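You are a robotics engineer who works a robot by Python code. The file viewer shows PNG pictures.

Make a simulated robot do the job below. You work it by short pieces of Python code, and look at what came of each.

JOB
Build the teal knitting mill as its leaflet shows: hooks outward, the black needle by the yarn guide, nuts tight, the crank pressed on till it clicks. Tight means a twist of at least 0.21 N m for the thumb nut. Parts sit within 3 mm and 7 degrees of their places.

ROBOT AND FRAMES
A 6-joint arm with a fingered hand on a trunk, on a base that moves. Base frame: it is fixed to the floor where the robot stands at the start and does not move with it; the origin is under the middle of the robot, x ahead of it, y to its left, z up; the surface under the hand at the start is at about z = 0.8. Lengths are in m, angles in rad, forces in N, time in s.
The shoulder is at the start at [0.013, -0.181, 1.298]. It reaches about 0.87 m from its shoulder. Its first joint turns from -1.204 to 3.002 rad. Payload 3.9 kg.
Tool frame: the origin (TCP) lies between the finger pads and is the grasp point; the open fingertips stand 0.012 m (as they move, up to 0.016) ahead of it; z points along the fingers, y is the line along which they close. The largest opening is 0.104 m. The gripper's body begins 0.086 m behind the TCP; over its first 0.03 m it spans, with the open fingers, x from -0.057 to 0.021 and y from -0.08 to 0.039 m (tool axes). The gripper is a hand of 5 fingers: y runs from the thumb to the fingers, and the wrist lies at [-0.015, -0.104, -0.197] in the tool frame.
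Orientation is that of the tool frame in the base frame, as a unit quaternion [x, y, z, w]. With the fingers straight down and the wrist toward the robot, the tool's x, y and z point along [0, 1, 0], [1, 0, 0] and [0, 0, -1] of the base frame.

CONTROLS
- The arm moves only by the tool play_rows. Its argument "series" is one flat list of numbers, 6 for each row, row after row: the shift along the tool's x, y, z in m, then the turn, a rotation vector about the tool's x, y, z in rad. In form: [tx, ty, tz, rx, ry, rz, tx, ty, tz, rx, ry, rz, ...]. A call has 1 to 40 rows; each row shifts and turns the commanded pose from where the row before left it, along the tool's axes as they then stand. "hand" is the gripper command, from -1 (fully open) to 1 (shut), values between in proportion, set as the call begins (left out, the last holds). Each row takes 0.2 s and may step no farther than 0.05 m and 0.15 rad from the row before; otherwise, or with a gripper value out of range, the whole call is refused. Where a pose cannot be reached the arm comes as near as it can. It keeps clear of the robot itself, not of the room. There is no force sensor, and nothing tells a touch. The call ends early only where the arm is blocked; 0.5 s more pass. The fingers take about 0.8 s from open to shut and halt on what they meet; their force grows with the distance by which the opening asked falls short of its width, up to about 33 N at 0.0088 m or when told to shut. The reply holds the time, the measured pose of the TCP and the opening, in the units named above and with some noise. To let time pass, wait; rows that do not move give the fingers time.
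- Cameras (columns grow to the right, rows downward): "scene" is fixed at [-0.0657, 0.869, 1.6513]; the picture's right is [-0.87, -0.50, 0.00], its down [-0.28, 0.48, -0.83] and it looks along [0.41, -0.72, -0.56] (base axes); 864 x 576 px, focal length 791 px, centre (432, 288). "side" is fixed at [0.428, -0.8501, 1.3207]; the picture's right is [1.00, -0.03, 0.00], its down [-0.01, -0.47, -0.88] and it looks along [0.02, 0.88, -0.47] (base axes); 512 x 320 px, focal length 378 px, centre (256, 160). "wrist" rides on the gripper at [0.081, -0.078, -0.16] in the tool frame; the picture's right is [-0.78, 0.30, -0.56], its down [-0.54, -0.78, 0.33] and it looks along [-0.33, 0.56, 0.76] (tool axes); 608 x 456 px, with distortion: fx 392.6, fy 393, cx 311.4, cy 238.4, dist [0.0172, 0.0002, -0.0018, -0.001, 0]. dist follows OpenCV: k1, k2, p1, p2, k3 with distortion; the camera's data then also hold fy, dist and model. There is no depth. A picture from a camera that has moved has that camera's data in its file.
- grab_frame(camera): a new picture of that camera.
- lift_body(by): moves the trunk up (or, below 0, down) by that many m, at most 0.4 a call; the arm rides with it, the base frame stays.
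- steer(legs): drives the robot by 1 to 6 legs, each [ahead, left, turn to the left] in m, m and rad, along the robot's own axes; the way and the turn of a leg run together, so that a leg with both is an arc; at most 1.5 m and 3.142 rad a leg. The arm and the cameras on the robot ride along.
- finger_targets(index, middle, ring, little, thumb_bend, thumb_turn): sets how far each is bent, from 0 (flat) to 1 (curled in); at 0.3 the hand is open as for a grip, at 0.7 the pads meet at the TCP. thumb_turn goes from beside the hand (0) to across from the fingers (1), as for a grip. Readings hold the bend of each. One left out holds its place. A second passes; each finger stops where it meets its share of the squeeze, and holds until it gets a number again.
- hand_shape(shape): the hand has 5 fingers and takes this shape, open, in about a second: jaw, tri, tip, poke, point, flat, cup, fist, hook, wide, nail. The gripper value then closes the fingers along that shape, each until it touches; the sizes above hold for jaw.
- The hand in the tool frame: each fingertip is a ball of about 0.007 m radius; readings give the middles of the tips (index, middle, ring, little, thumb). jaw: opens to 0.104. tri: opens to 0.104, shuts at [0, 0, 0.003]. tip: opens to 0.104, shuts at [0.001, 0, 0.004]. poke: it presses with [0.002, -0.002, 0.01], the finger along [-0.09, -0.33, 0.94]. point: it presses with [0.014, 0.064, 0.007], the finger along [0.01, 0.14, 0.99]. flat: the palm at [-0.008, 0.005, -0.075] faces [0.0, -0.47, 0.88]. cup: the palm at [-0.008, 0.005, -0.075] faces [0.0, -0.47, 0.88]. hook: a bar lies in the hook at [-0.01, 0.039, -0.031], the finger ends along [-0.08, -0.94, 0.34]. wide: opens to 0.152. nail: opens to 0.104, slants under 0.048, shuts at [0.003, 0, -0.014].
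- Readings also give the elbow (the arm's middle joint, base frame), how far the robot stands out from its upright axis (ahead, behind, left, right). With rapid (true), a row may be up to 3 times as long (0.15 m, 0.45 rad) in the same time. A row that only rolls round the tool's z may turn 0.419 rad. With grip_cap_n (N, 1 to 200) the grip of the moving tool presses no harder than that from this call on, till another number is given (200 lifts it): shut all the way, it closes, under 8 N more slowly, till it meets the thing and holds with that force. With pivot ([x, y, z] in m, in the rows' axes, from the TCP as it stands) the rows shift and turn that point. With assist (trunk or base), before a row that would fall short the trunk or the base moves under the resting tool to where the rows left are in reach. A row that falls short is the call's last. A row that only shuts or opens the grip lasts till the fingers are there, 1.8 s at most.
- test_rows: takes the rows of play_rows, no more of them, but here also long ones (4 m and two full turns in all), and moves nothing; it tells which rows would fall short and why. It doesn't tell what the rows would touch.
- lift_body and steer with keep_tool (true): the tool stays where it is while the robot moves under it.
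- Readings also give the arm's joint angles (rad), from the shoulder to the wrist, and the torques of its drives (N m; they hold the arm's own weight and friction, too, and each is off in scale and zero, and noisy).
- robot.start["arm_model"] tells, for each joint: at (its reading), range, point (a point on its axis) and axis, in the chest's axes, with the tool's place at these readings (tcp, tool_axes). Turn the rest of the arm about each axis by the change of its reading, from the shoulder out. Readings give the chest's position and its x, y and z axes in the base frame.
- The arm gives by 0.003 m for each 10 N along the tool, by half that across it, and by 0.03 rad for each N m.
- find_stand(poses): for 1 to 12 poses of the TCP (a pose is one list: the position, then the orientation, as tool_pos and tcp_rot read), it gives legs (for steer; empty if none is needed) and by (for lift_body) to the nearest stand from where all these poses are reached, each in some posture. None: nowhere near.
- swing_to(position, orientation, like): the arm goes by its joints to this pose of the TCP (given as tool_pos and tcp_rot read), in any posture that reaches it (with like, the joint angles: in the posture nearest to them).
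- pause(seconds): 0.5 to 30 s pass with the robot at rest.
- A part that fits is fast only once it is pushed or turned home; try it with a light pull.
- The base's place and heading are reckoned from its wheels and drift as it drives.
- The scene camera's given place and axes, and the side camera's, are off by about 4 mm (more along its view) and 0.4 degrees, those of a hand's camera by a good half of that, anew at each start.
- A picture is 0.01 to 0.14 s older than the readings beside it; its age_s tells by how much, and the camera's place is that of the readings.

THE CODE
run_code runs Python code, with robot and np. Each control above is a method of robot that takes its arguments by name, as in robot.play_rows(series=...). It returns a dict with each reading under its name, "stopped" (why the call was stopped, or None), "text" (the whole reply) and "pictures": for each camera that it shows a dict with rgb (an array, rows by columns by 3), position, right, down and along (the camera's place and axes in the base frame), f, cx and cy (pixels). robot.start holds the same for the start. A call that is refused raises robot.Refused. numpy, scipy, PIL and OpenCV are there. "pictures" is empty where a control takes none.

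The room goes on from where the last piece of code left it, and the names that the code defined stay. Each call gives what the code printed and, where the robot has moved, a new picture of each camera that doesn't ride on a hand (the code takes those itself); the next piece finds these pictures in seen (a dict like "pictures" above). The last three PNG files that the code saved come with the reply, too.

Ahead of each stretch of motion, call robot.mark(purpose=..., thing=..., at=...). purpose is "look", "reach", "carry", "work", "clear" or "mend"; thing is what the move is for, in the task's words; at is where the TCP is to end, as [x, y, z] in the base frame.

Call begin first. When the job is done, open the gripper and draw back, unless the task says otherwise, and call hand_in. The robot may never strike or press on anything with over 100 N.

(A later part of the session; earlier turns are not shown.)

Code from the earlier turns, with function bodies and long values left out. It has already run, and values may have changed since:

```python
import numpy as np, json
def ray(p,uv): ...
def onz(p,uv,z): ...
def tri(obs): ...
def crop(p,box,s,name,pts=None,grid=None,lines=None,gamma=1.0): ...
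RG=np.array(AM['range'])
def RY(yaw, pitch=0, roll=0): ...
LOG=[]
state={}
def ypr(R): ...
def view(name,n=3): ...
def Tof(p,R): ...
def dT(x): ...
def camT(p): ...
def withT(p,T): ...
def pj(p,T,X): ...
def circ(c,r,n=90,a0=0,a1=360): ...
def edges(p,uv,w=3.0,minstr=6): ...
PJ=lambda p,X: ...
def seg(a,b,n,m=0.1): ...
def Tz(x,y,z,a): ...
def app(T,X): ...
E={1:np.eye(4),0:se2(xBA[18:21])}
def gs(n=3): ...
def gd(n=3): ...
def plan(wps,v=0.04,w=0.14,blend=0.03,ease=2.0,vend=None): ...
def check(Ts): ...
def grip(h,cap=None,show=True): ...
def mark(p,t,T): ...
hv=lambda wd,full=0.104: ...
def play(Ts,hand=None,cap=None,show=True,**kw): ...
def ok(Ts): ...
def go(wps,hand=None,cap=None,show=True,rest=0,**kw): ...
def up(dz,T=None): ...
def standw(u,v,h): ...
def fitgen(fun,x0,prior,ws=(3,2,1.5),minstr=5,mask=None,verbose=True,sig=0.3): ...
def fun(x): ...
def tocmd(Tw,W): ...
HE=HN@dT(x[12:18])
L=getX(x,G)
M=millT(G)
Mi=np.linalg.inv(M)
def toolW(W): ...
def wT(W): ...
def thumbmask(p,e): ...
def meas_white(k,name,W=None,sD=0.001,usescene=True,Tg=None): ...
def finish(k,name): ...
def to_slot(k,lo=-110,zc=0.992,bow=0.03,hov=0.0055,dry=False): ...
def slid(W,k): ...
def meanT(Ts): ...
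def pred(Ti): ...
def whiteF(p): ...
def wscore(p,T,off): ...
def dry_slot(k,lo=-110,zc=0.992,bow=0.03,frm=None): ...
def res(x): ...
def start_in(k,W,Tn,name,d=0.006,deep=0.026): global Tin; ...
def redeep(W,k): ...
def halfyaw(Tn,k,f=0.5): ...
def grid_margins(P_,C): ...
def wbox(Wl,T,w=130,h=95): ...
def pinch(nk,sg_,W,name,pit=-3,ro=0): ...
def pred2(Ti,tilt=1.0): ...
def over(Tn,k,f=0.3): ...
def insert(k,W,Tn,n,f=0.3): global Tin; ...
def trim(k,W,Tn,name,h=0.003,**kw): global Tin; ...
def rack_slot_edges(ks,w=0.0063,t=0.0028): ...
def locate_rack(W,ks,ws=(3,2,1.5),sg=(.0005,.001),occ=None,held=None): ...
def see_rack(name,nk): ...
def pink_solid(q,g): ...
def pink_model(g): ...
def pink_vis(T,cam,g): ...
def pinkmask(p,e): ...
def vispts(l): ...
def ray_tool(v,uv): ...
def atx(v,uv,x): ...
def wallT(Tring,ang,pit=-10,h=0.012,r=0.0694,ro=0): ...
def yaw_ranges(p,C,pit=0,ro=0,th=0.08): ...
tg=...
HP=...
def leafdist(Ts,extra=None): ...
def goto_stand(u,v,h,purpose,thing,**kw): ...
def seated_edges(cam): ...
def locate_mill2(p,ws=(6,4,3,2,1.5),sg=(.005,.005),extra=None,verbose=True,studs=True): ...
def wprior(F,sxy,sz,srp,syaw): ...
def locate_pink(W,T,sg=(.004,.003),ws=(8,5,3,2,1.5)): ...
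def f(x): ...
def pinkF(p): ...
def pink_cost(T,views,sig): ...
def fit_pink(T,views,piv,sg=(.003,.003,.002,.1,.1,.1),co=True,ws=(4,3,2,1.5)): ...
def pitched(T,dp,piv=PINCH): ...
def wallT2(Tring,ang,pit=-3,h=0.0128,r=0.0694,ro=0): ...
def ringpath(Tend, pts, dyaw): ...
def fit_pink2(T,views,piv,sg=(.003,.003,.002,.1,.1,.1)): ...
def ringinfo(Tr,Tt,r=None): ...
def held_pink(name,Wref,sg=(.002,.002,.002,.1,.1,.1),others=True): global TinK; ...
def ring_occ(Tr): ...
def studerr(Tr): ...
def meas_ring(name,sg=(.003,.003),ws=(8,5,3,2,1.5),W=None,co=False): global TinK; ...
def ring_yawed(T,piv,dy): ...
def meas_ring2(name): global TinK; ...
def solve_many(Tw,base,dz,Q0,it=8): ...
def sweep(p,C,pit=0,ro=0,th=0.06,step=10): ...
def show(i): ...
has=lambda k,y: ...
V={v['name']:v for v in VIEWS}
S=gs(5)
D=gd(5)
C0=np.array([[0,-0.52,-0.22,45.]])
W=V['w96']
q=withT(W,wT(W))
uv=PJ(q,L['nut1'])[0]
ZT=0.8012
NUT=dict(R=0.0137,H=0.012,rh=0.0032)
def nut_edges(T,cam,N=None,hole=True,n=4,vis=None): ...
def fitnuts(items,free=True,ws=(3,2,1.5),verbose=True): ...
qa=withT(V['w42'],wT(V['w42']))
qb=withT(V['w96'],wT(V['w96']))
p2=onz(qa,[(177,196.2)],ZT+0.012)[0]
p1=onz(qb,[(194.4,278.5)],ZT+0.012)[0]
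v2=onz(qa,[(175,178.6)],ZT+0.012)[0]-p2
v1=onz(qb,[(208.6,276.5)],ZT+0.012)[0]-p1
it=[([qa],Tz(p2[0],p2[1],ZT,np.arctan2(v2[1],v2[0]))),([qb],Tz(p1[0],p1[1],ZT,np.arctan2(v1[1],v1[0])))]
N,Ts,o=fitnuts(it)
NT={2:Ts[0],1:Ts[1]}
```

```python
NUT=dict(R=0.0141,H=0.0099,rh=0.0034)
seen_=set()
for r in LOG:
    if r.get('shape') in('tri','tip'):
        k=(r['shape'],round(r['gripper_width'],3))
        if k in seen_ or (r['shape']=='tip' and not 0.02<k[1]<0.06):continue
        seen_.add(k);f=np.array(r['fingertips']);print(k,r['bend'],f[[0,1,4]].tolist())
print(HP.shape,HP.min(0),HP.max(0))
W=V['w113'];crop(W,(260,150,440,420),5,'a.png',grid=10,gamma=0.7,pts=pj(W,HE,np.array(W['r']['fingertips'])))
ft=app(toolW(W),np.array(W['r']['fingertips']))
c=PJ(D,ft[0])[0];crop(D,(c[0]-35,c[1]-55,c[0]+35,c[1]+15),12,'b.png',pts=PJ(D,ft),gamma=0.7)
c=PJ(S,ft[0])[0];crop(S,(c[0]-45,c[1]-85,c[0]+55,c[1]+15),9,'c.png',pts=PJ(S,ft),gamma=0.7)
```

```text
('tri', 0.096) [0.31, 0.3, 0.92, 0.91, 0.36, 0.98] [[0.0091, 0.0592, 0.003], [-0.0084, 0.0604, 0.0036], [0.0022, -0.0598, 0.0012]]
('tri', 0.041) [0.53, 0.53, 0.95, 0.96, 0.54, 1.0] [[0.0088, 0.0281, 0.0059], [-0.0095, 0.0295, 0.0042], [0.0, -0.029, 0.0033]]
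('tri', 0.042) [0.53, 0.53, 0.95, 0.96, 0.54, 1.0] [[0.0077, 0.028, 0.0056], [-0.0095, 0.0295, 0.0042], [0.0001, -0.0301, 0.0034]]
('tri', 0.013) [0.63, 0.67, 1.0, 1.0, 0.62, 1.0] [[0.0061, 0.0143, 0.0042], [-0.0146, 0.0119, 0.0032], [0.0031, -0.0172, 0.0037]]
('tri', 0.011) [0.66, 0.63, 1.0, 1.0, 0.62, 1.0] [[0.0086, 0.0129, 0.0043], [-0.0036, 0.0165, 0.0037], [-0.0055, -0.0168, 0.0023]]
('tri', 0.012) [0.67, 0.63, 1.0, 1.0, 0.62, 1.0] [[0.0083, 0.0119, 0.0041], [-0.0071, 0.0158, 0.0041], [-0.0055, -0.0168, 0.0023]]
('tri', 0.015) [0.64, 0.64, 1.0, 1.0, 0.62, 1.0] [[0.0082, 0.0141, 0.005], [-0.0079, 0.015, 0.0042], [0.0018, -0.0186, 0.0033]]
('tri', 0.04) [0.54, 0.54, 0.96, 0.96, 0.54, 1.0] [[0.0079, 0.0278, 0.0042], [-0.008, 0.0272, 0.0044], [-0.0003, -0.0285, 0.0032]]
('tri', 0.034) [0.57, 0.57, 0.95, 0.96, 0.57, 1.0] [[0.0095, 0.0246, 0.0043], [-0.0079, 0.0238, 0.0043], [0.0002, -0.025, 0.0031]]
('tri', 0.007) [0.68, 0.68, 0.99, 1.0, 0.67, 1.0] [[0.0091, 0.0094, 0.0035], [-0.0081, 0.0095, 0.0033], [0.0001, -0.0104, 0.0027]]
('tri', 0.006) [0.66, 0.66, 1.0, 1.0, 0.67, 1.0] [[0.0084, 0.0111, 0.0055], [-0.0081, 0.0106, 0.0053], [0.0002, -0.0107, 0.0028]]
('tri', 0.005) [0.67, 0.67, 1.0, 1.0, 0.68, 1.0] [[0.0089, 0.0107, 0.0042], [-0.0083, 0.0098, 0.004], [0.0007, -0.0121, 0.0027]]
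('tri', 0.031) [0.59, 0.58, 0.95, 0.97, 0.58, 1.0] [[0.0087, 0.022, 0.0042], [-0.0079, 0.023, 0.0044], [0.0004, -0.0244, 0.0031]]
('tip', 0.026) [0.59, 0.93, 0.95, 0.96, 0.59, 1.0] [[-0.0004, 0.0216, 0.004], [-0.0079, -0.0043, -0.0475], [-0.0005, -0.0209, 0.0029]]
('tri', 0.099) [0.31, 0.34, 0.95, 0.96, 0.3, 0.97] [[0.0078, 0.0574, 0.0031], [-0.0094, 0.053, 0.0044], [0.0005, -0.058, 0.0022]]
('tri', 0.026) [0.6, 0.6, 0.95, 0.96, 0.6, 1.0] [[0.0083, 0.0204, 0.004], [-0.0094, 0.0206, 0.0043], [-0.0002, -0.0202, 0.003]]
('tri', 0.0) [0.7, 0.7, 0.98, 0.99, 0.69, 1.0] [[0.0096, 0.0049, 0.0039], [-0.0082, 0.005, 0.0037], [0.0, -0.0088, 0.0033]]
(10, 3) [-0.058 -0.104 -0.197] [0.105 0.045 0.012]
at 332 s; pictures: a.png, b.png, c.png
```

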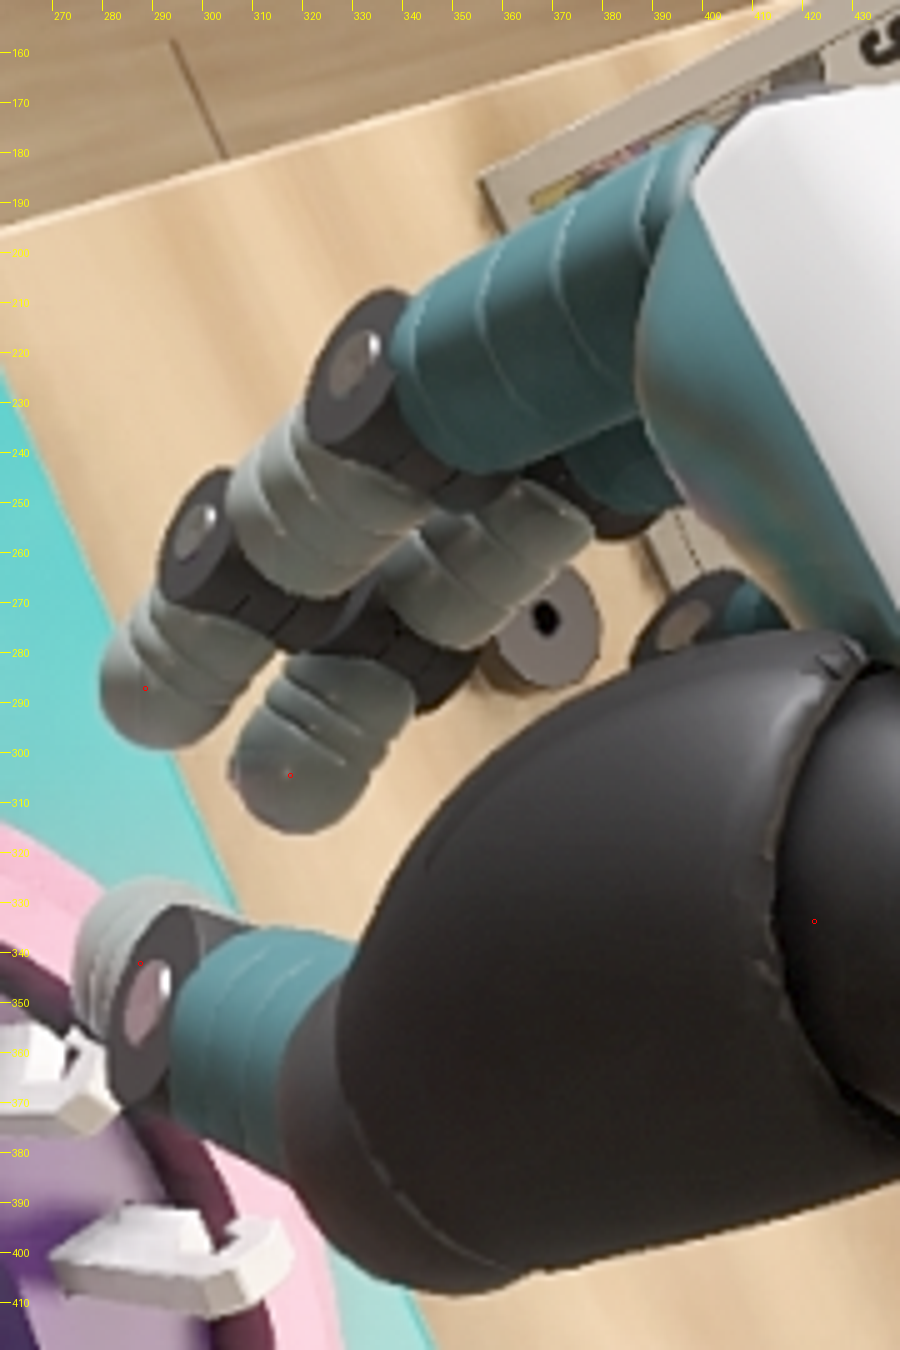

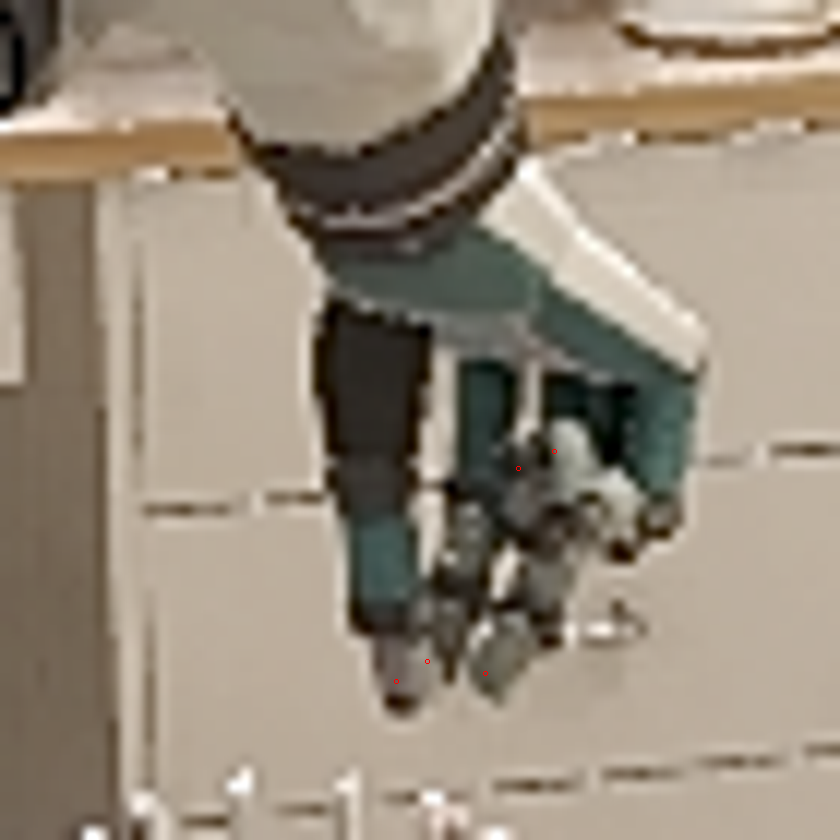

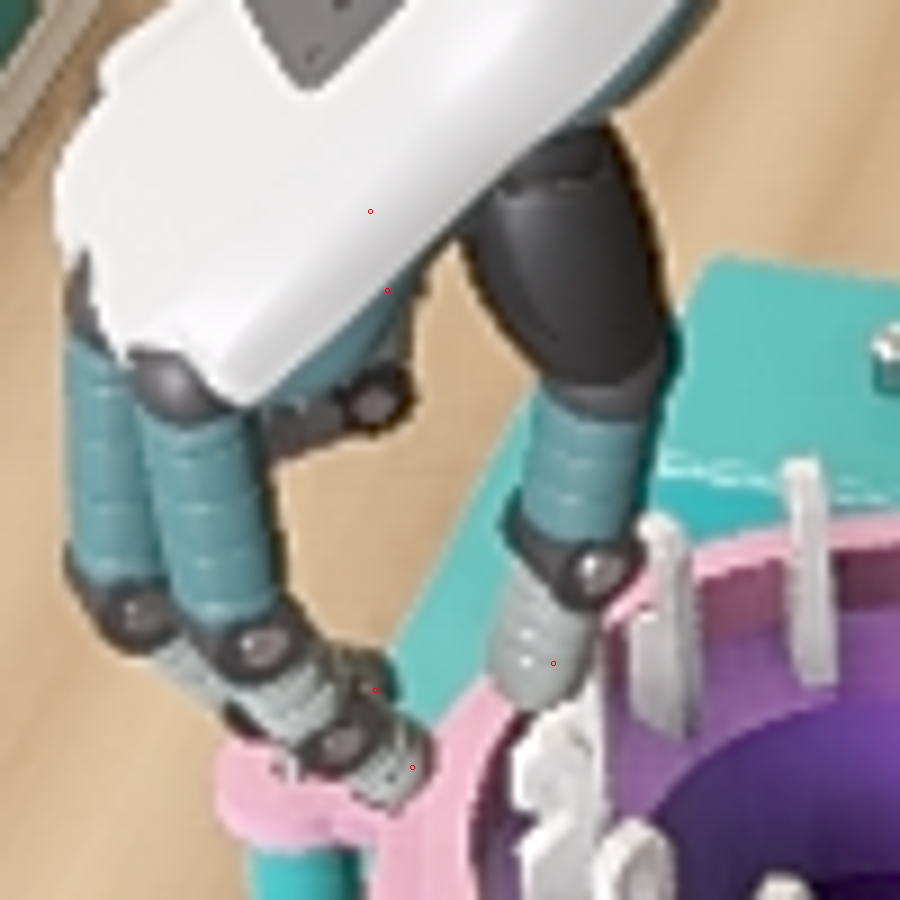

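```python
W=V['w113'];qh=withT(W,HE)
def onx(q,uv,x):
    d=ray(q,np.array([uv],float))[0];o=np.array(q['position']);return o+d*(x-o[0])/d[0]
c=PJ(S,ft[0])[0];o_=np.round(c-(45,85))
Sq=withT(S,np.linalg.inv(toolW(W))@camT(S))
dS=(o_+np.array([390,770])/9-0.45)-PJ(S,ft[0])[0];print(dS)
for nm,w_,s_ in[('iPIP',(355,365),(258,648)),('iDIP',(198,530),(343,745)),('tIP',(147,1003),(595,570))]:
    uw=np.array(w_)/5+(260,150)-0.4;us=o_+np.array(s_)/9-0.45-dS
    print(nm,tri([(qh,uw),(Sq,us)])[0].round(4),[onx(qh,uw,x).round(4) for x in((0.016,0.019) if nm[0]=='i' else (0.007,0.01))])
```

```text
[-2.50727491  0.27343598]
iPIP [ 0.019   0.0286 -0.0354] [array([ 0.016 ,  0.0334, -0.0301]), array([ 0.019 ,  0.0283, -0.0362])]
iDIP [ 0.0176  0.0199 -0.0118] [array([ 0.016 ,  0.022 , -0.0098]), array([ 0.019 ,  0.0174, -0.0169])]
tIP [ 0.0087 -0.0245 -0.0186] [array([ 0.007 , -0.0232, -0.0153]), array([ 0.01  , -0.0254, -0.0213])]
at 332 s; pictures: none, as the robot has not moved
```

```python
NOFF=np.array([-0.0003,0.0008,0])   # nut axis in the tool frame when held by three tips
def nutgrasp(Tn,yaw,z=None):
    R=RY(yaw);p=np.r_[Tn[:2,3],ZT+0.0117 if z is None else z]-R@NOFF;return Tof(p,R)
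Ei=np.linalg.inv(E[state['stand']])
Tg=nutgrasp(NT[2],-60);Th=Ei@up(0.032,Tg)
a_=state['cmd']
def mid(f,z,yaw,du=0):
    p=a_[:3,3]+(Th[:3,3]-a_[:3,3])*f+M[:3,0]*du;p[2]=z;return Tof(p,RY(yaw))
wps=[mid(0.35,0.945,16,0.01),mid(0.8,0.90,-42,0.015),Th]
Ts=plan(wps,v=0.042,w=0.145);print(len(Ts),ok(Ts),check(Ts),leafdist(Ts))
print(ok(Ts+[Ei@Tg]))
if not ok(Ts+[Ei@Tg]) and leafdist(Ts)>0.03:
    mark('reach','thumb nut',Ei@Tg);play(Ts+[Ts[-1]],hand=hv(0.044),cap=15)
    W=V['w114']=view('w114');q=withT(W,wT(W));print(W['r']['fingertips'])
    crop(W,(0,0,608,456),2,'a.png',grid=50,lines=[PJ(q,app(NT[2],e)) for e in nut_edges(NT[2],q['position'])[0]])
```

```text
17 row 16 (row 16: the arm can't take that pose from this posture; short by 0.02 m and 0.052 rad; another posture of the arm reaches the last pose; with assist the robot looks for a place from which the rows are in reach) (np.float64(0.0082), np.float64(0.11), np.float64(0.28), array([-0.79,  1.33,  0.  ,  1.93,  0.68, -1.48,  2.68])) 0.199
row 16 (row 16: the arm can't take that pose from this posture; short by 0.02 m and 0.052 rad; another posture of the arm reaches the last pose; with assist the robot looks for a place from which the rows are in reach)
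at 332 s; pictures: scene, side
```

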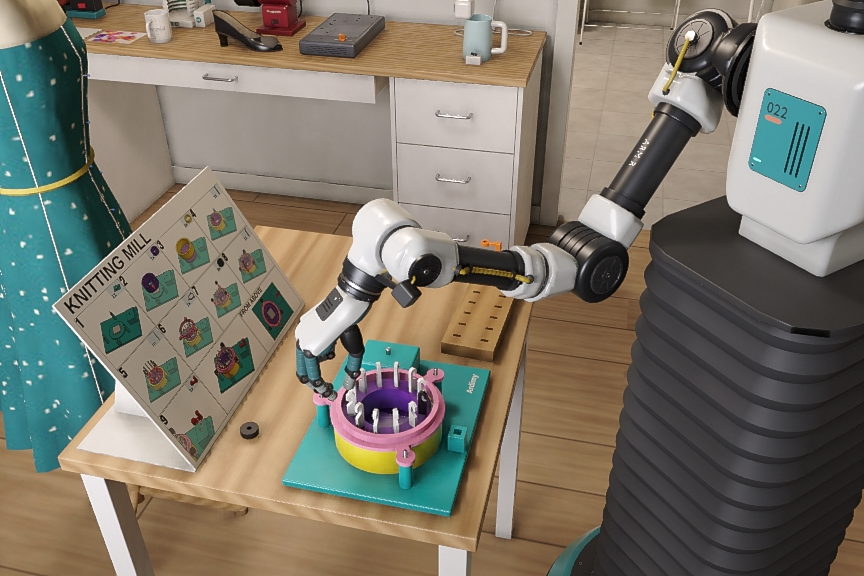

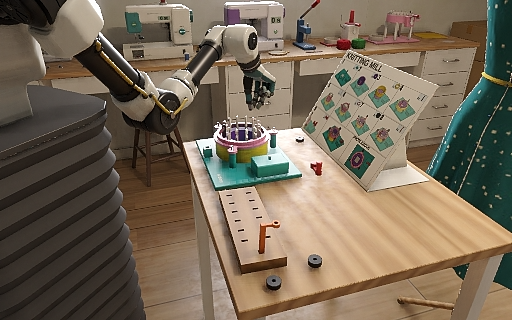

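```python
print(RG)
for yaw in(-45,-60,-75,-90):
  for hz in (0.032,0.02):
    Tg=nutgrasp(NT[2],yaw);Th=Ei@up(hz,Tg)
    wps=[mid(0.35,0.945,54+(yaw-54)*0.35,0.01),mid(0.8,0.90,54+(yaw-54)*0.85,0.015),Th]
    Ts=plan(wps,v=0.042,w=0.145);print(yaw,hz,len(Ts),str(ok(Ts+[Ei@Tg]))[:100],check(Ts),check(Ts+[Ei@Tg])[3])
```

```text
[[-1.15192  2.96706]
 [-0.40143  2.56563]
 [ 0.       0.     ]
 [ 0.03491  2.51327]
 [-2.86234  2.86234]
 [-2.00713  2.00713]
 [-3.00197  3.00197]]
-45 0.032 16 row 13, 14, 15, 16 (row 13: the arm can't take that pose from this posture; short by 0.018 m and 0.0 (np.float64(0.0727), np.float64(0.2), np.float64(0.41), array([-0.95,  1.42,  0.  ,  2.  ,  0.59, -1.31,  2.63])) [-1.15  1.63  0.    1.91  0.57 -1.09  2.87]
-45 0.02 16 row 13, 14, 15 (row 13: the arm can't take that pose from this posture; short by 0.011 m and 0.017 r (np.float64(0.0275), np.float64(0.25), np.float64(0.36), array([-0.8 ,  1.2 ,  0.  ,  1.93,  0.45, -1.4 ,  2.44])) [-0.75  1.11  0.    1.87  0.37 -1.4   2.37]
-60 0.032 17 row 16 (row 16: the arm can't take that pose from this posture; short by 0.02 m and 0.052 rad; anoth (np.float64(0.0082), np.float64(0.1), np.float64(0.27), array([-0.79,  1.33,  0.  ,  1.93,  0.68, -1.48,  2.68])) [-0.56  1.    0.    1.81  0.43 -1.61  2.41]
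-60 0.02 17 None (np.float64(0.0001), np.float64(0.1), np.float64(0.24), array([-0.69,  1.19,  0.  ,  1.89,  0.58, -1.55,  2.57])) [-0.56  1.    0.    1.81  0.43 -1.61  2.41]
-75 0.032 19 row 14 (row 14: joint 5 at its end (1 is at the shoulder); short by 0.027 m and 0.122 rad; another p (np.float64(0.0327), np.float64(0.0), np.float64(0.22), array([-0.57,  1.17,  0.  ,  1.85,  0.73, -1.7 ,  2.7 ])) [-0.42  0.94  0.    1.73  0.51 -1.76  2.52]
-75 0.02 19 row 14 (row 14: joint 5 at its end (1 is at the shoulder); short by 0.03 m and 0.14 rad; another pos (np.float64(0.0339), np.float64(0.0), np.float64(0.21), array([-0.5 ,  1.06,  0.  ,  1.81,  0.63, -1.74,  2.62])) [-0.42  0.94  0.    1.73  0.51 -1.76  2.52]
-90 0.032 20 row 13, 14, 15, 16 (row 13: joint 5 at its end (1 is at the shoulder); short by 0.019 m and 0.105 ra (np.float64(0.1556), np.float64(0.0), np.float64(0.22), array([-0.41,  1.08,  0.  ,  1.76,  0.8 , -1.85,  2.8 ])) [-0.31  0.91  0.    1.64  0.6  -1.88  2.67]
-90 0.02 20 row 13, 14, 15, 16 (row 13: joint 5 at its end (1 is at the shoulder); short by 0.023 m and 0.122 ra (np.float64(0.1556), np.float64(0.0), np.float64(0.21), array([-0.36,  1.  ,  0.  ,  1.71,  0.72, -1.87,  2.74])) [-0.31  0.91  0.    1.64  0.6  -1.88  2.67]
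at 332 s; pictures: scene, side
```

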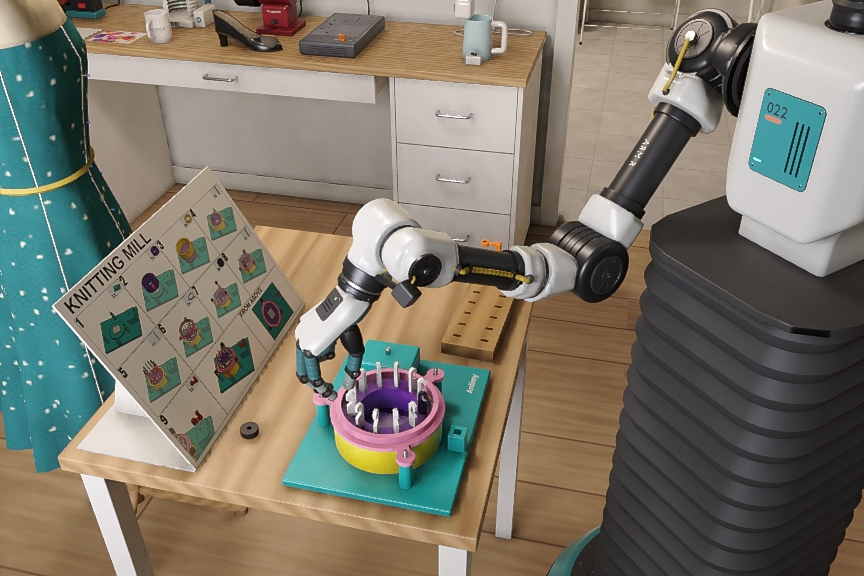

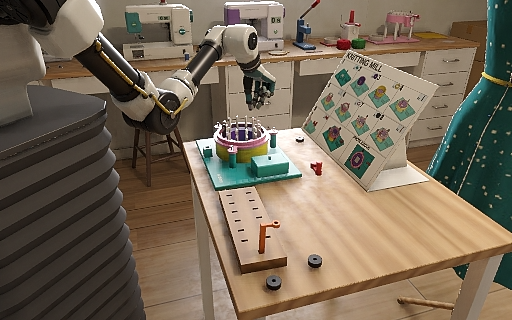

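```python
yaw=-60;Tg=nutgrasp(NT[2],yaw);Th=Ei@up(0.019,Tg)
wps=[mid(0.35,0.945,54+(yaw-54)*0.35,0.012),mid(0.8,0.892,54+(yaw-54)*0.82,0.02),Th]
Ts=plan(wps,v=0.042,w=0.145,ease=2.5);bad=ok(Ts+[Ei@Tg]);print(len(Ts),bad,check(Ts),leafdist(Ts))
if not bad:
    mark('reach','thumb nut',Ei@Tg);play(Ts+[Ts[-1]],hand=hv(0.044),cap=15)
    W=V['w114']=view('w114');q=withT(W,wT(W));print(W['r']['fingertips'])
    crop(W,(0,0,608,456),2,'a.png',grid=50,lines=[PJ(q,app(NT[2],e)) for e in nut_edges(NT[2],q['position'])[0]])
```

```text
17 None (np.float64(0.0001), np.float64(0.16), np.float64(0.23), array([-0.68,  1.17,  0.  ,  1.89,  0.57, -1.55,  2.55])) 0.199
t 336.6 stop None p [ 0.5577 -0.3008  0.8313] ypr [-59.87  -0.     0.  ] w 0.0432 q [-0.668, 1.157, 0.0, 1.901, 0.56, -1.58, 2.546]
  err(tool axes) mm [0.9 0.4 0.6] deg [ 0.    0.   -0.08]
[[0.009, 0.0291, 0.0041], [-0.0088, 0.0294, 0.0046], [-0.0252, -0.0062, -0.0556], [-0.0362, -0.0084, -0.0624], [0.0001, -0.0295, 0.0038]]
at 337 s; pictures: scene, side, a.png
```

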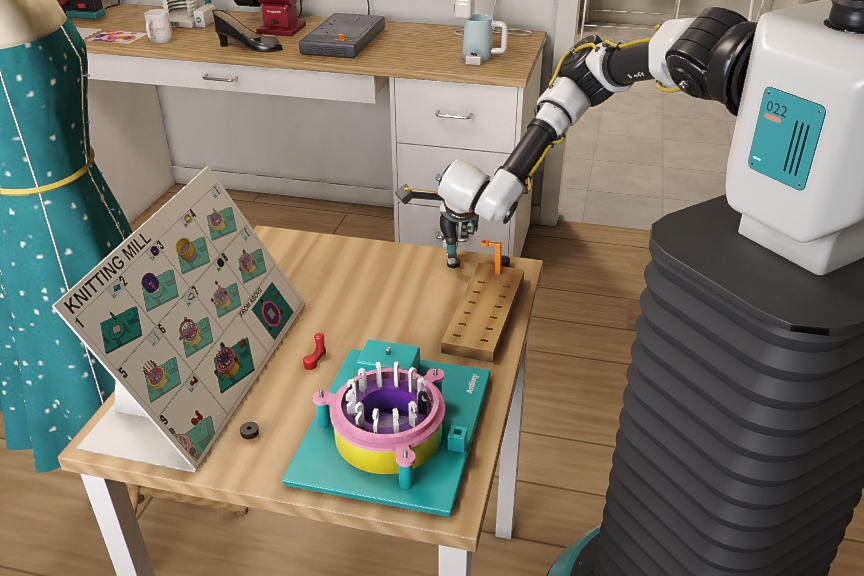

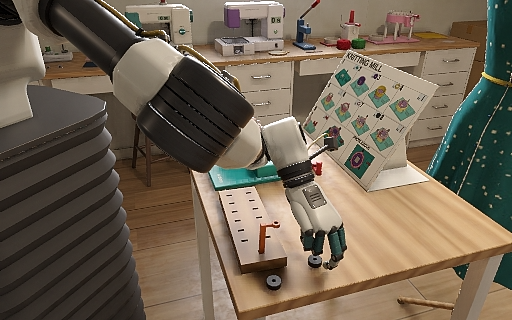

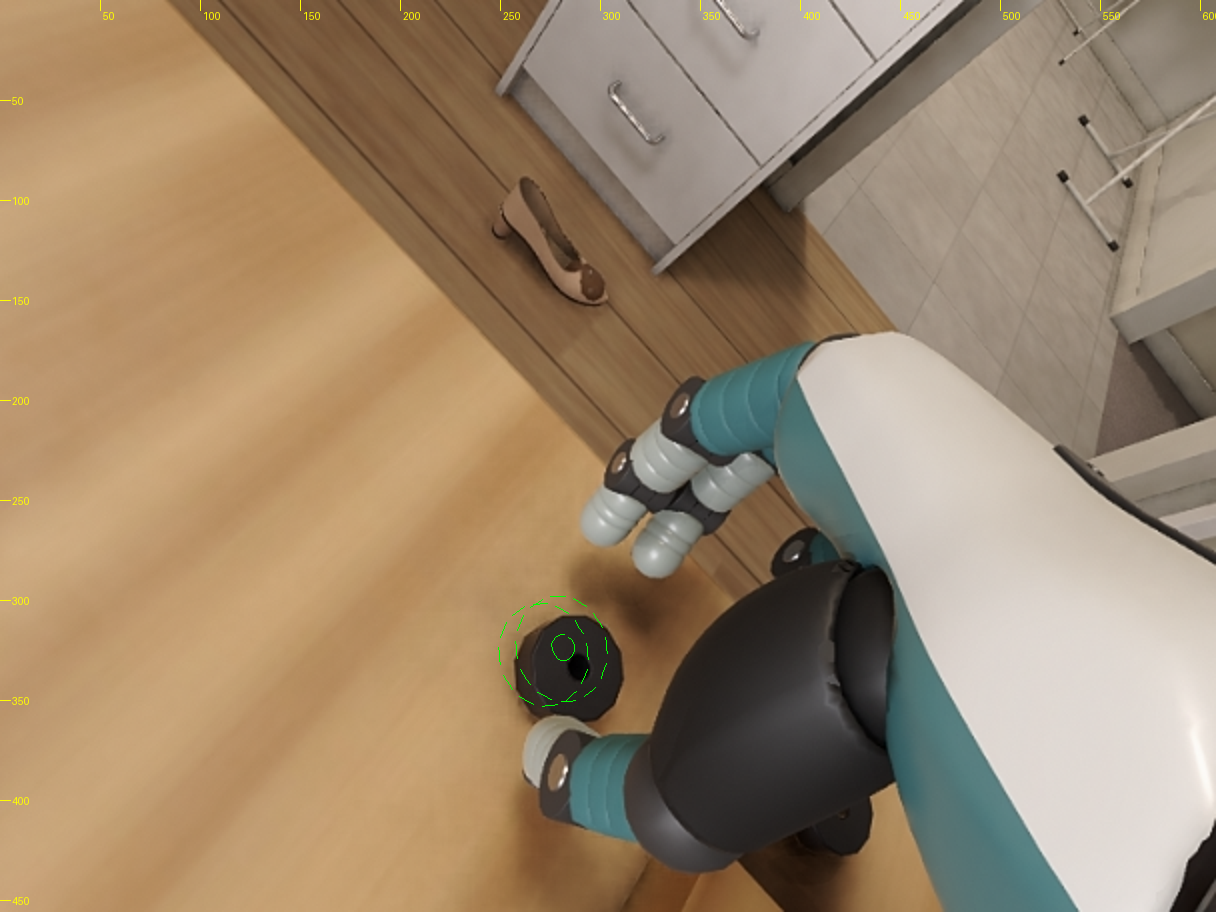

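```python
def handmask(p,e,rad=1.5):
    if p['name'][0]!='w':return np.ones(len(e),bool)
    f=np.array(p['r']['fingertips'])[[0,1,4]];k=thumbmask(p,e)
    for i in(0,1):
        a=pj(p,HE,f[i])[0]+(1.5,0.5);b=pj(p,HE,f[i]+[0,0.007,-0.016])[0]+(1.5,0.5);d=b-a;t=np.clip((e-a)@d/(d@d),0,2)
        k&=np.linalg.norm(e-a-t[:,None]*d,axis=1)>13+rad
    return k
def fitnut(q,T0,sz=0.001,sr=0.005,ws=(4,3,2,1.5),yaws=(0,10,20),mask=handmask,name='a.png',sxy=0.01,hole=True,minstr=3):
    best=None;cam=np.array(q['position']);q=dict(q);q['rgb']=(255*(q['rgb']/255.)**0.6).astype(np.uint8)
    for y in yaws:
        T1=T0@Tz(0,0,0,np.radians(y));es,wt,fr=nut_edges(T1,cam,hole=hole)
        f=lambda x:[(q,[PJ(q,app(T1@dT(x),e)) for e in es],wt)]
        x=fitgen(f,np.zeros(6),lambda x:x/np.array([sxy,sxy,sz,sr,sr,0.3]),ws=ws,mask=mask,verbose=False,minstr=minstr)
        st=state['fitstat'][0];uv=f(x)[0][1];m=[edges(q,u,1.5,minstr) for u in uv];e,n,k=[np.concatenate([a[i] for a in m]) for i in range(3)]
        k=k&mask(q,e)&(wt>0);r=((np.concatenate(uv)-e)*n).sum(1)[k];sc=np.sum(wt[k]*np.exp(-(r/0.3)**2))
        if best is None or sc>best[0]:best=(sc,T1@dT(x),uv,st,np.sqrt(np.diag(state['cov'])))
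    sc,T,uv,st,sd=best;print('  nut fit',round(sc,1),st,'sd',(sd*1000).round(2))
    if name:
        c=np.concatenate(uv).mean(0);wt=nut_edges(T,cam,hole=hole)[1];ii=np.cumsum([0]+[len(u) for u in uv])[:-1]
        crop(q,(c[0]-55,c[1]-55,c[0]+55,c[1]+55),8,name,lines=[u for u,i in zip(uv,ii) if wt[i]>0])
    return T
p=onz(q,[(289,333)],ZT+NUT['H'])[0];T0=NT[2].copy();T0[:2,3]=p[:2]
Tn=fitnut(q,T0);print(Tn[:3,3],np.degrees(np.arctan2(Tn[1,0],Tn[0,0]))%30, app(np.linalg.inv(toolW(W)),Tn[:3,3]))
Tn2=fitnut(q,Tn,sz=0.01,yaws=(0,),name=None);print(Tn2[:3,3])
```

```text
nut fit 46.4 ('w114', 70, 0.14) sd [ 0.12  0.32  0.52  4.82  4.86 30.19]
[ 0.54854343 -0.30378669  0.80219769] 14.189562438525883 [-0.00715735 -0.00268894  0.0292125 ]
  nut fit 46.8 ('w114', 73, 0.12) sd [ 0.18  0.33  0.57  4.81  4.86 29.4 ]
[ 0.54858597 -0.30366224  0.80241349]
at 337 s; pictures: a.png
```

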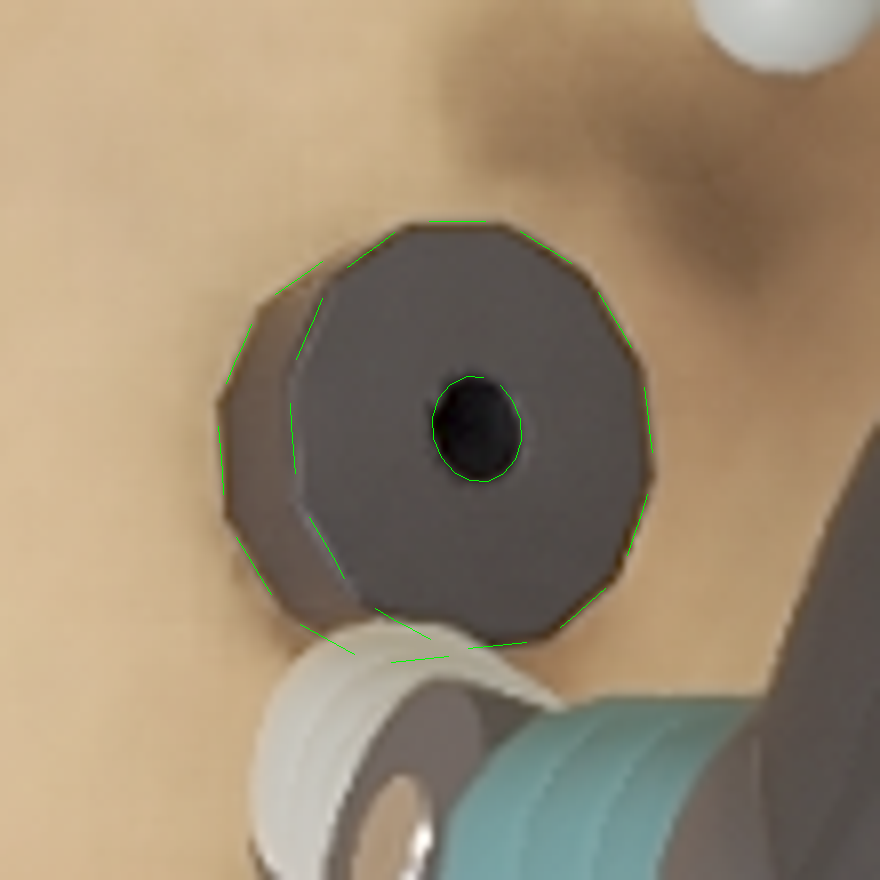

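```python
NUT['R']=0.01417
T0=Tn.copy();T0[2,3]=ZT;Tn=fitnut(q,T0,sz=0.0004,yaws=(0,),name=None);print(Tn[:3,3])
Tg=nutgrasp(Tn,-60.5);Tc=tocmd(Tg,W)
Ts=plan([up(0.011,Tc),Tc],v=[0.008,0.005],ease=1.5);bad=ok(Ts);print(len(Ts),bad,check(Ts))
if not bad:
    mark('reach','thumb nut',Tc);play(Ts+[Ts[-1]])
    grip(1,15)
    W=V['w115']=view('w115');q=withT(W,wT(W))
    T2=fitnut(q,Tn,sz=0.0005,yaws=(0,),sr=0.03);Hn=np.linalg.inv(toolW(W))@T2;print(T2[:3,3],Hn[:3,3],Hn[:3,2])
    crop(W,(200,150,440,420),4,'b.png',grid=20,gamma=0.7)
```

```text
nut fit 46.8 ('w114', 73, 0.14) sd [ 0.12  0.19  0.33  4.79  4.84 29.85]
[ 0.54835958 -0.30429619  0.8013254 ]
6 None (np.float64(0.0001), np.float64(0.38), np.float64(0.04), array([-0.57,  0.99,  0.  ,  1.84,  0.42, -1.63,  2.43]))
t 338.2 stop None p [ 0.549  -0.3019  0.8124] ypr [-6.02e+01  1.10e-01  3.00e-02] w 0.0432 q [-0.585, 0.997, 0.0, 1.854, 0.431, -1.632, 2.445]
  err(tool axes) mm [0.1 0.2 1. ] deg [ 0.18 -0.01 -0.35]
t 339.8 stop None p [ 0.5492 -0.3018  0.8126] ypr [-6.02e+01  1.10e-01  3.00e-02] w 0.019 q [-0.586, 0.998, 0.0, 1.854, 0.431, -1.632, 2.445]
  err(tool axes) mm [0.3 0.2 0.8] deg [ 0.18 -0.01 -0.35]
  bend [0.61, 0.66, 0.95, 0.96, 0.6, 1.0] tips [[0.0084, 0.0177, 0.0037], [-0.0088, 0.0119, 0.0039], [-0.0252, -0.0062, -0.0556], [-0.0362, -0.0084, -0.0624], [0.0007, -0.022, 0.0021]]
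  nut fit 30.7 ('w115', 58, 0.21) sd [ 0.21  0.26  0.41 17.1  18.48 38.8 ]
[ 0.54818952 -0.30240584  0.80166725] [ 0.0011835  -0.00027282  0.01118326] [-0.00580398 -0.00337544 -0.99997746]
at 340 s; pictures: scene, side, a.png, b.png
```

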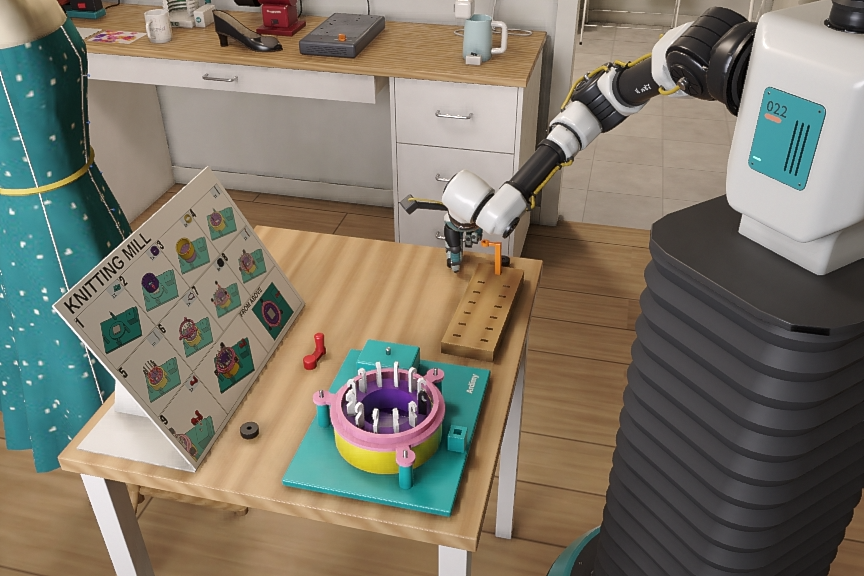

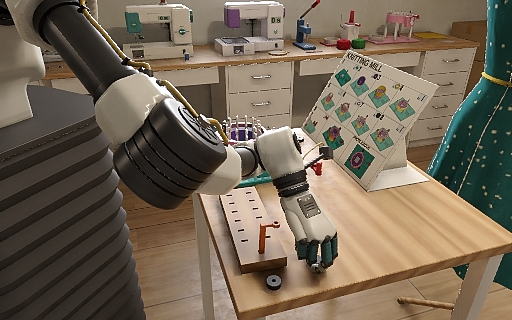

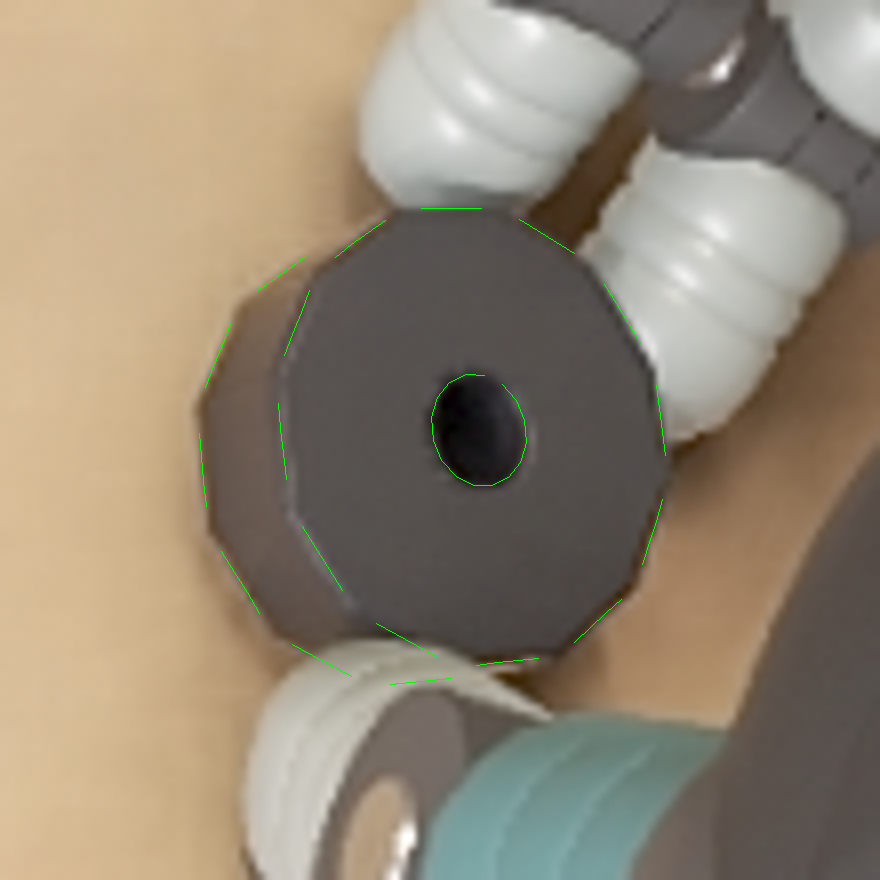

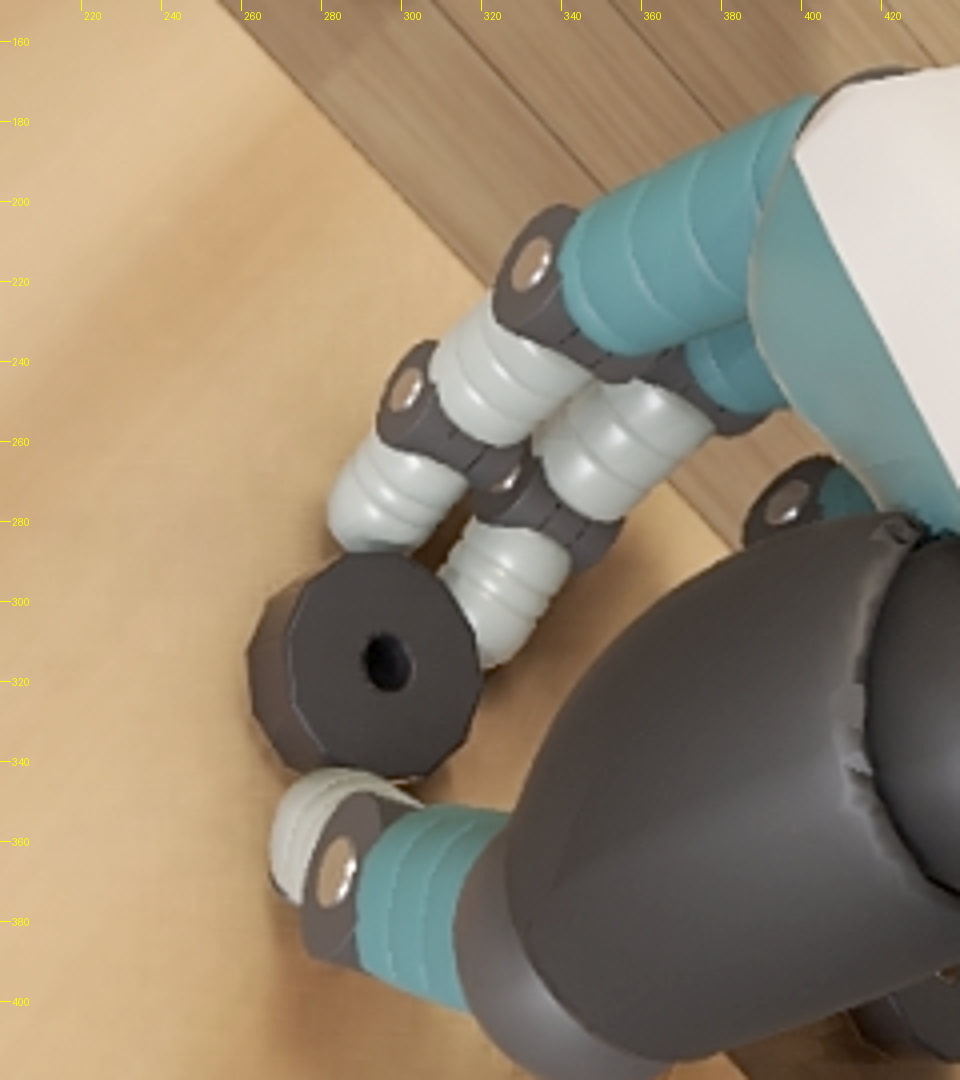

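```python
SBC=(-0.66,-0.02,36)
Cc=np.array([[0,*SBC]]+[[0,u,v,h] for u,v,h in[(-0.66,0.0,34),(-0.64,0.04,32),(-0.64,0.04,36),(-0.66,0.02,32),(-0.68,0.0,32),(-0.68,-0.02,32),(-0.66,0.02,28)]],float)
res={}
for k,dz in[('B',0),('B',0.06),('C',0),('C',0.04),('n3',0),('n3',0.03),('n3',0.07)]:
    res[k,dz]=sweep(tg[k]+[0,0,dz],Cc)
for i,c in enumerate(Cc):print(c,[(k,res[k][i,1:].astype(int).tolist()) for k in res])
```

```text
[ 0.0e+00 -6.6e-01 -2.0e-02  3.6e+01] [(('B', 0), [-70, 150]), (('B', 0.06), [-60, 150]), (('C', 0), [-60, 150]), (('C', 0.04), [-50, 140]), (('n3', 0), [-100, -20]), (('n3', 0.03), [-110, -60]), (('n3', 0.07), [-120, -90])]
[ 0.   -0.66  0.   34.  ] [(('B', 0), [-70, 150]), (('B', 0.06), [-60, 140]), (('C', 0), [-70, 140]), (('C', 0.04), [-50, 140]), (('n3', 0), [-100, -20]), (('n3', 0.03), [-100, -50]), (('n3', 0.07), [0, 0])]
[ 0.   -0.64  0.04 32.  ] [(('B', 0), [-80, 160]), (('B', 0.06), [-50, 130]), (('C', 0), [-60, 140]), (('C', 0.04), [-50, 140]), (('n3', 0), [-90, -20]), (('n3', 0.03), [0, 0]), (('n3', 0.07), [-110, -80])]
[ 0.   -0.64  0.04 36.  ] [(('B', 0), [-70, 150]), (('B', 0.06), [-50, 140]), (('C', 0), [-60, 150]), (('C', 0.04), [-40, 140]), (('n3', 0), [-100, -30]), (('n3', 0.03), [0, 0]), (('n3', 0.07), [0, 0])]
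[ 0.0e+00 -6.6e-01  2.0e-02  3.2e+01] [(('B', 0), [-70, 150]), (('B', 0.06), [-60, 140]), (('C', 0), [-70, 140]), (('C', 0.04), [-60, 130]), (('n3', 0), [-90, -10]), (('n3', 0.03), [-30, -30]), (('n3', 0.07), [-110, -70])]
[ 0.   -0.68  0.   32.  ] [(('B', 0), [-60, 130]), (('B', 0.06), [-70, 140]), (('C', 0), [-80, 140]), (('C', 0.04), [-60, 140]), (('n3', 0), [-80, 0]), (('n3', 0.03), [-90, -20]), (('n3', 0.07), [-100, -60])]
[ 0.0e+00 -6.8e-01 -2.0e-02  3.2e+01] [(('B', 0), [-50, 130]), (('B', 0.06), [-60, 140]), (('C', 0), [-100, 140]), (('C', 0.04), [-60, 140]), (('n3', 0), [-90, 0]), (('n3', 0.03), [-100, -20]), (('n3', 0.07), [-110, -60])]
[ 0.0e+00 -6.6e-01  2.0e-02  2.8e+01] [(('B', 0), [20, 140]), (('B', 0.06), [10, 150]), (('C', 0), [-80, 150]), (('C', 0.04), [-60, 130]), (('n3', 0), [-90, 30]), (('n3', 0.03), [-90, -10]), (('n3', 0.07), [-60, -50])]
at 340 s; pictures: none, as the robot has not moved
```

```python
Cc=np.array([[0,u,v,h] for u,v,h in[(-0.67,0.01,32),(-0.665,0.0,32),(-0.67,0.01,30),(-0.66,0.0,31)]],float)
res={}
for k,dz in[('B',0),('B',0.06),('C',0),('C',0.04),('n3',0),('n3',0.03),('n3',0.07)]:
    res[k,dz]=sweep(tg[k]+[0,0,dz],Cc,step=5*2)
for i,c in enumerate(Cc):print(c,[(k,res[k][i,1:].astype(int).tolist()) for k in res])
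SBC=(-0.668,0.005,32)
st=standw(*SBC);B1=Tz(st[0],st[1],0,st[2]);b0=state['r']['robot x, y, heading'];B0=E[4]@Tz(b0[0],b0[1],0,b0[2])
Tw=Tof([L['studB'][0],L['studB'][1],0.94],RY(135));Tp=Ei@B0@np.linalg.inv(B1)@Tw;print(app(Mi@E[4],Tp[:3,3]),ypr(Tp[:3,:3]))
a_=state['cmd'];y1=ypr(Tp[:3,:3])[0]
def mid(f,z,yaw,du=0,Th=None):
    Th=Tp if Th is None else Th
    p=a_[:3,3]+(Th[:3,3]-a_[:3,3])*f+M[:3,0]*du;p[2]=z;return Tof(p,RY(yaw))
wps=[up(0.012),mid(0.12,0.85,-50,0.02),mid(0.45,0.92,10,0.035),mid(0.75,0.94,85,0.02),Tp]
Ts=plan(wps,v=[0.008,0.035,0.04,0.04,0.04],w=0.145,ease=2);print(len(Ts),ok(Ts),check(Ts),leafdist(Ts))
```

```text
[ 0.0e+00 -6.7e-01  1.0e-02  3.2e+01] [(('B', 0), [-70, 140]), (('B', 0.06), [-80, 150]), (('C', 0), [-70, 150]), (('C', 0.04), [-60, 130]), (('n3', 0), [-90, -10]), (('n3', 0.03), [-90, -20]), (('n3', 0.07), [-100, -60])]
[ 0.    -0.665  0.    32.   ] [(('B', 0), [-60, 140]), (('B', 0.06), [-80, 150]), (('C', 0), [-70, 140]), (('C', 0.04), [-60, 130]), (('n3', 0), [-90, -10]), (('n3', 0.03), [-30, -30]), (('n3', 0.07), [0, 0])]
[ 0.0e+00 -6.7e-01  1.0e-02  3.0e+01] [(('B', 0), [-60, 130]), (('B', 0.06), [-70, 150]), (('C', 0), [-80, 150]), (('C', 0.04), [-60, 130]), (('n3', 0), [-80, 30]), (('n3', 0.03), [-90, -10]), (('n3', 0.07), [-100, -50])]
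[ 0.   -0.66  0.   31.  ] [(('B', 0), [-60, 140]), (('B', 0.06), [-80, 150]), (('C', 0), [-70, 140]), (('C', 0.04), [-60, 130]), (('n3', 0), [-90, -10]), (('n3', 0.03), [-30, -30]), (('n3', 0.07), [-70, -60])]
[ 0.06020037 -0.00707974  0.94      ] [147.57  -0.     0.  ]
30 None (np.float64(0.0001), np.float64(0.14), np.float64(0.17), array([ 0.89,  0.25,  0.  ,  0.97,  0.84, -1.86, -1.47])) 0.189
at 340 s; pictures: scene, side
```

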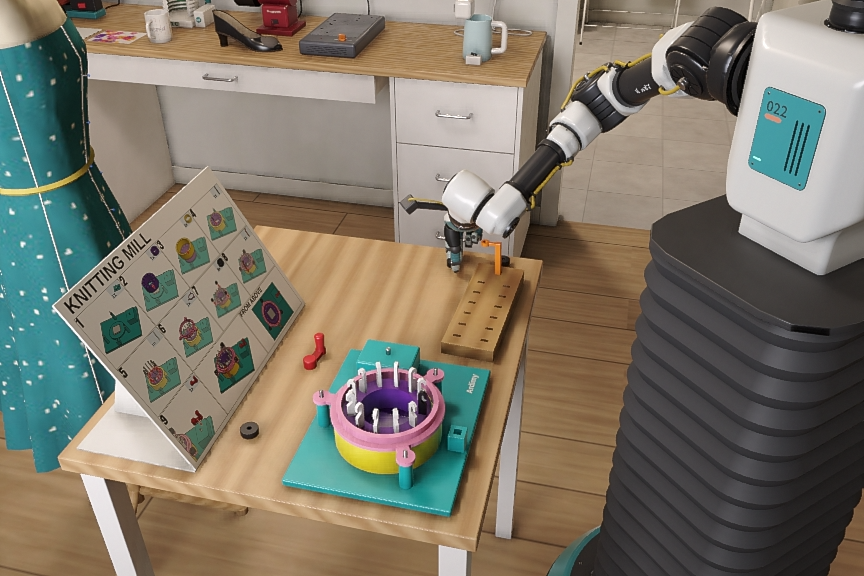

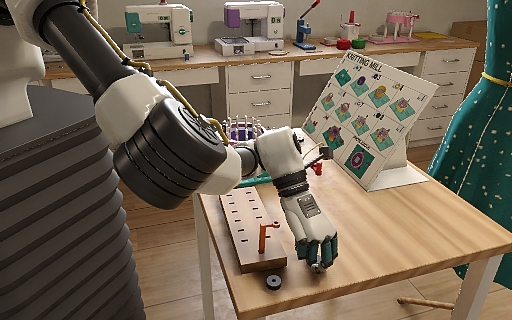

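```python
SBC=(-0.67,0.01,31.5)
st=standw(*SBC);B1=Tz(st[0],st[1],0,st[2])
Tp=Ei@B0@np.linalg.inv(B1)@Tw
mark('carry','thumb nut',Tp)
go([up(0.014)],cap=9,v=0.006,ease=1)
W=V['w116']=view('w116');qh=withT(W,HE);print(W['r']['fingertips'],W['r']['bend'])
H1=fitnut(qh,Hn,sz=0.002,yaws=(0,),sr=0.1);print(H1[:3,3],H1[:3,2])
```

```text
t 341.1 stop None p [ 0.548  -0.3014  0.8268] ypr [-6.071e+01  1.100e-01  3.000e-02] w 0.0186 q [-0.658, 1.114, 0.0, 1.908, 0.529, -1.607, 2.548]
  err(tool axes) mm [-0.5 -0.7  0.6] deg [ 0.18 -0.01  0.15]
[[0.0077, 0.0172, 0.0039], [-0.0094, 0.013, 0.0029], [-0.0251, -0.0055, -0.0647], [-0.0363, -0.0065, -0.0701], [-0.001, -0.0189, 0.0028]] [0.62, 0.66, 1.0, 1.0, 0.62, 1.0]
  nut fit 32.2 ('w116', 54, 0.16) sd [ 0.29  0.38  0.62 19.53 23.46 35.3 ]
[0.00114469 0.00066111 0.01028798] [ 0.04584731  0.01025414 -0.99889583]
at 341 s; pictures: scene, side, a.png
```

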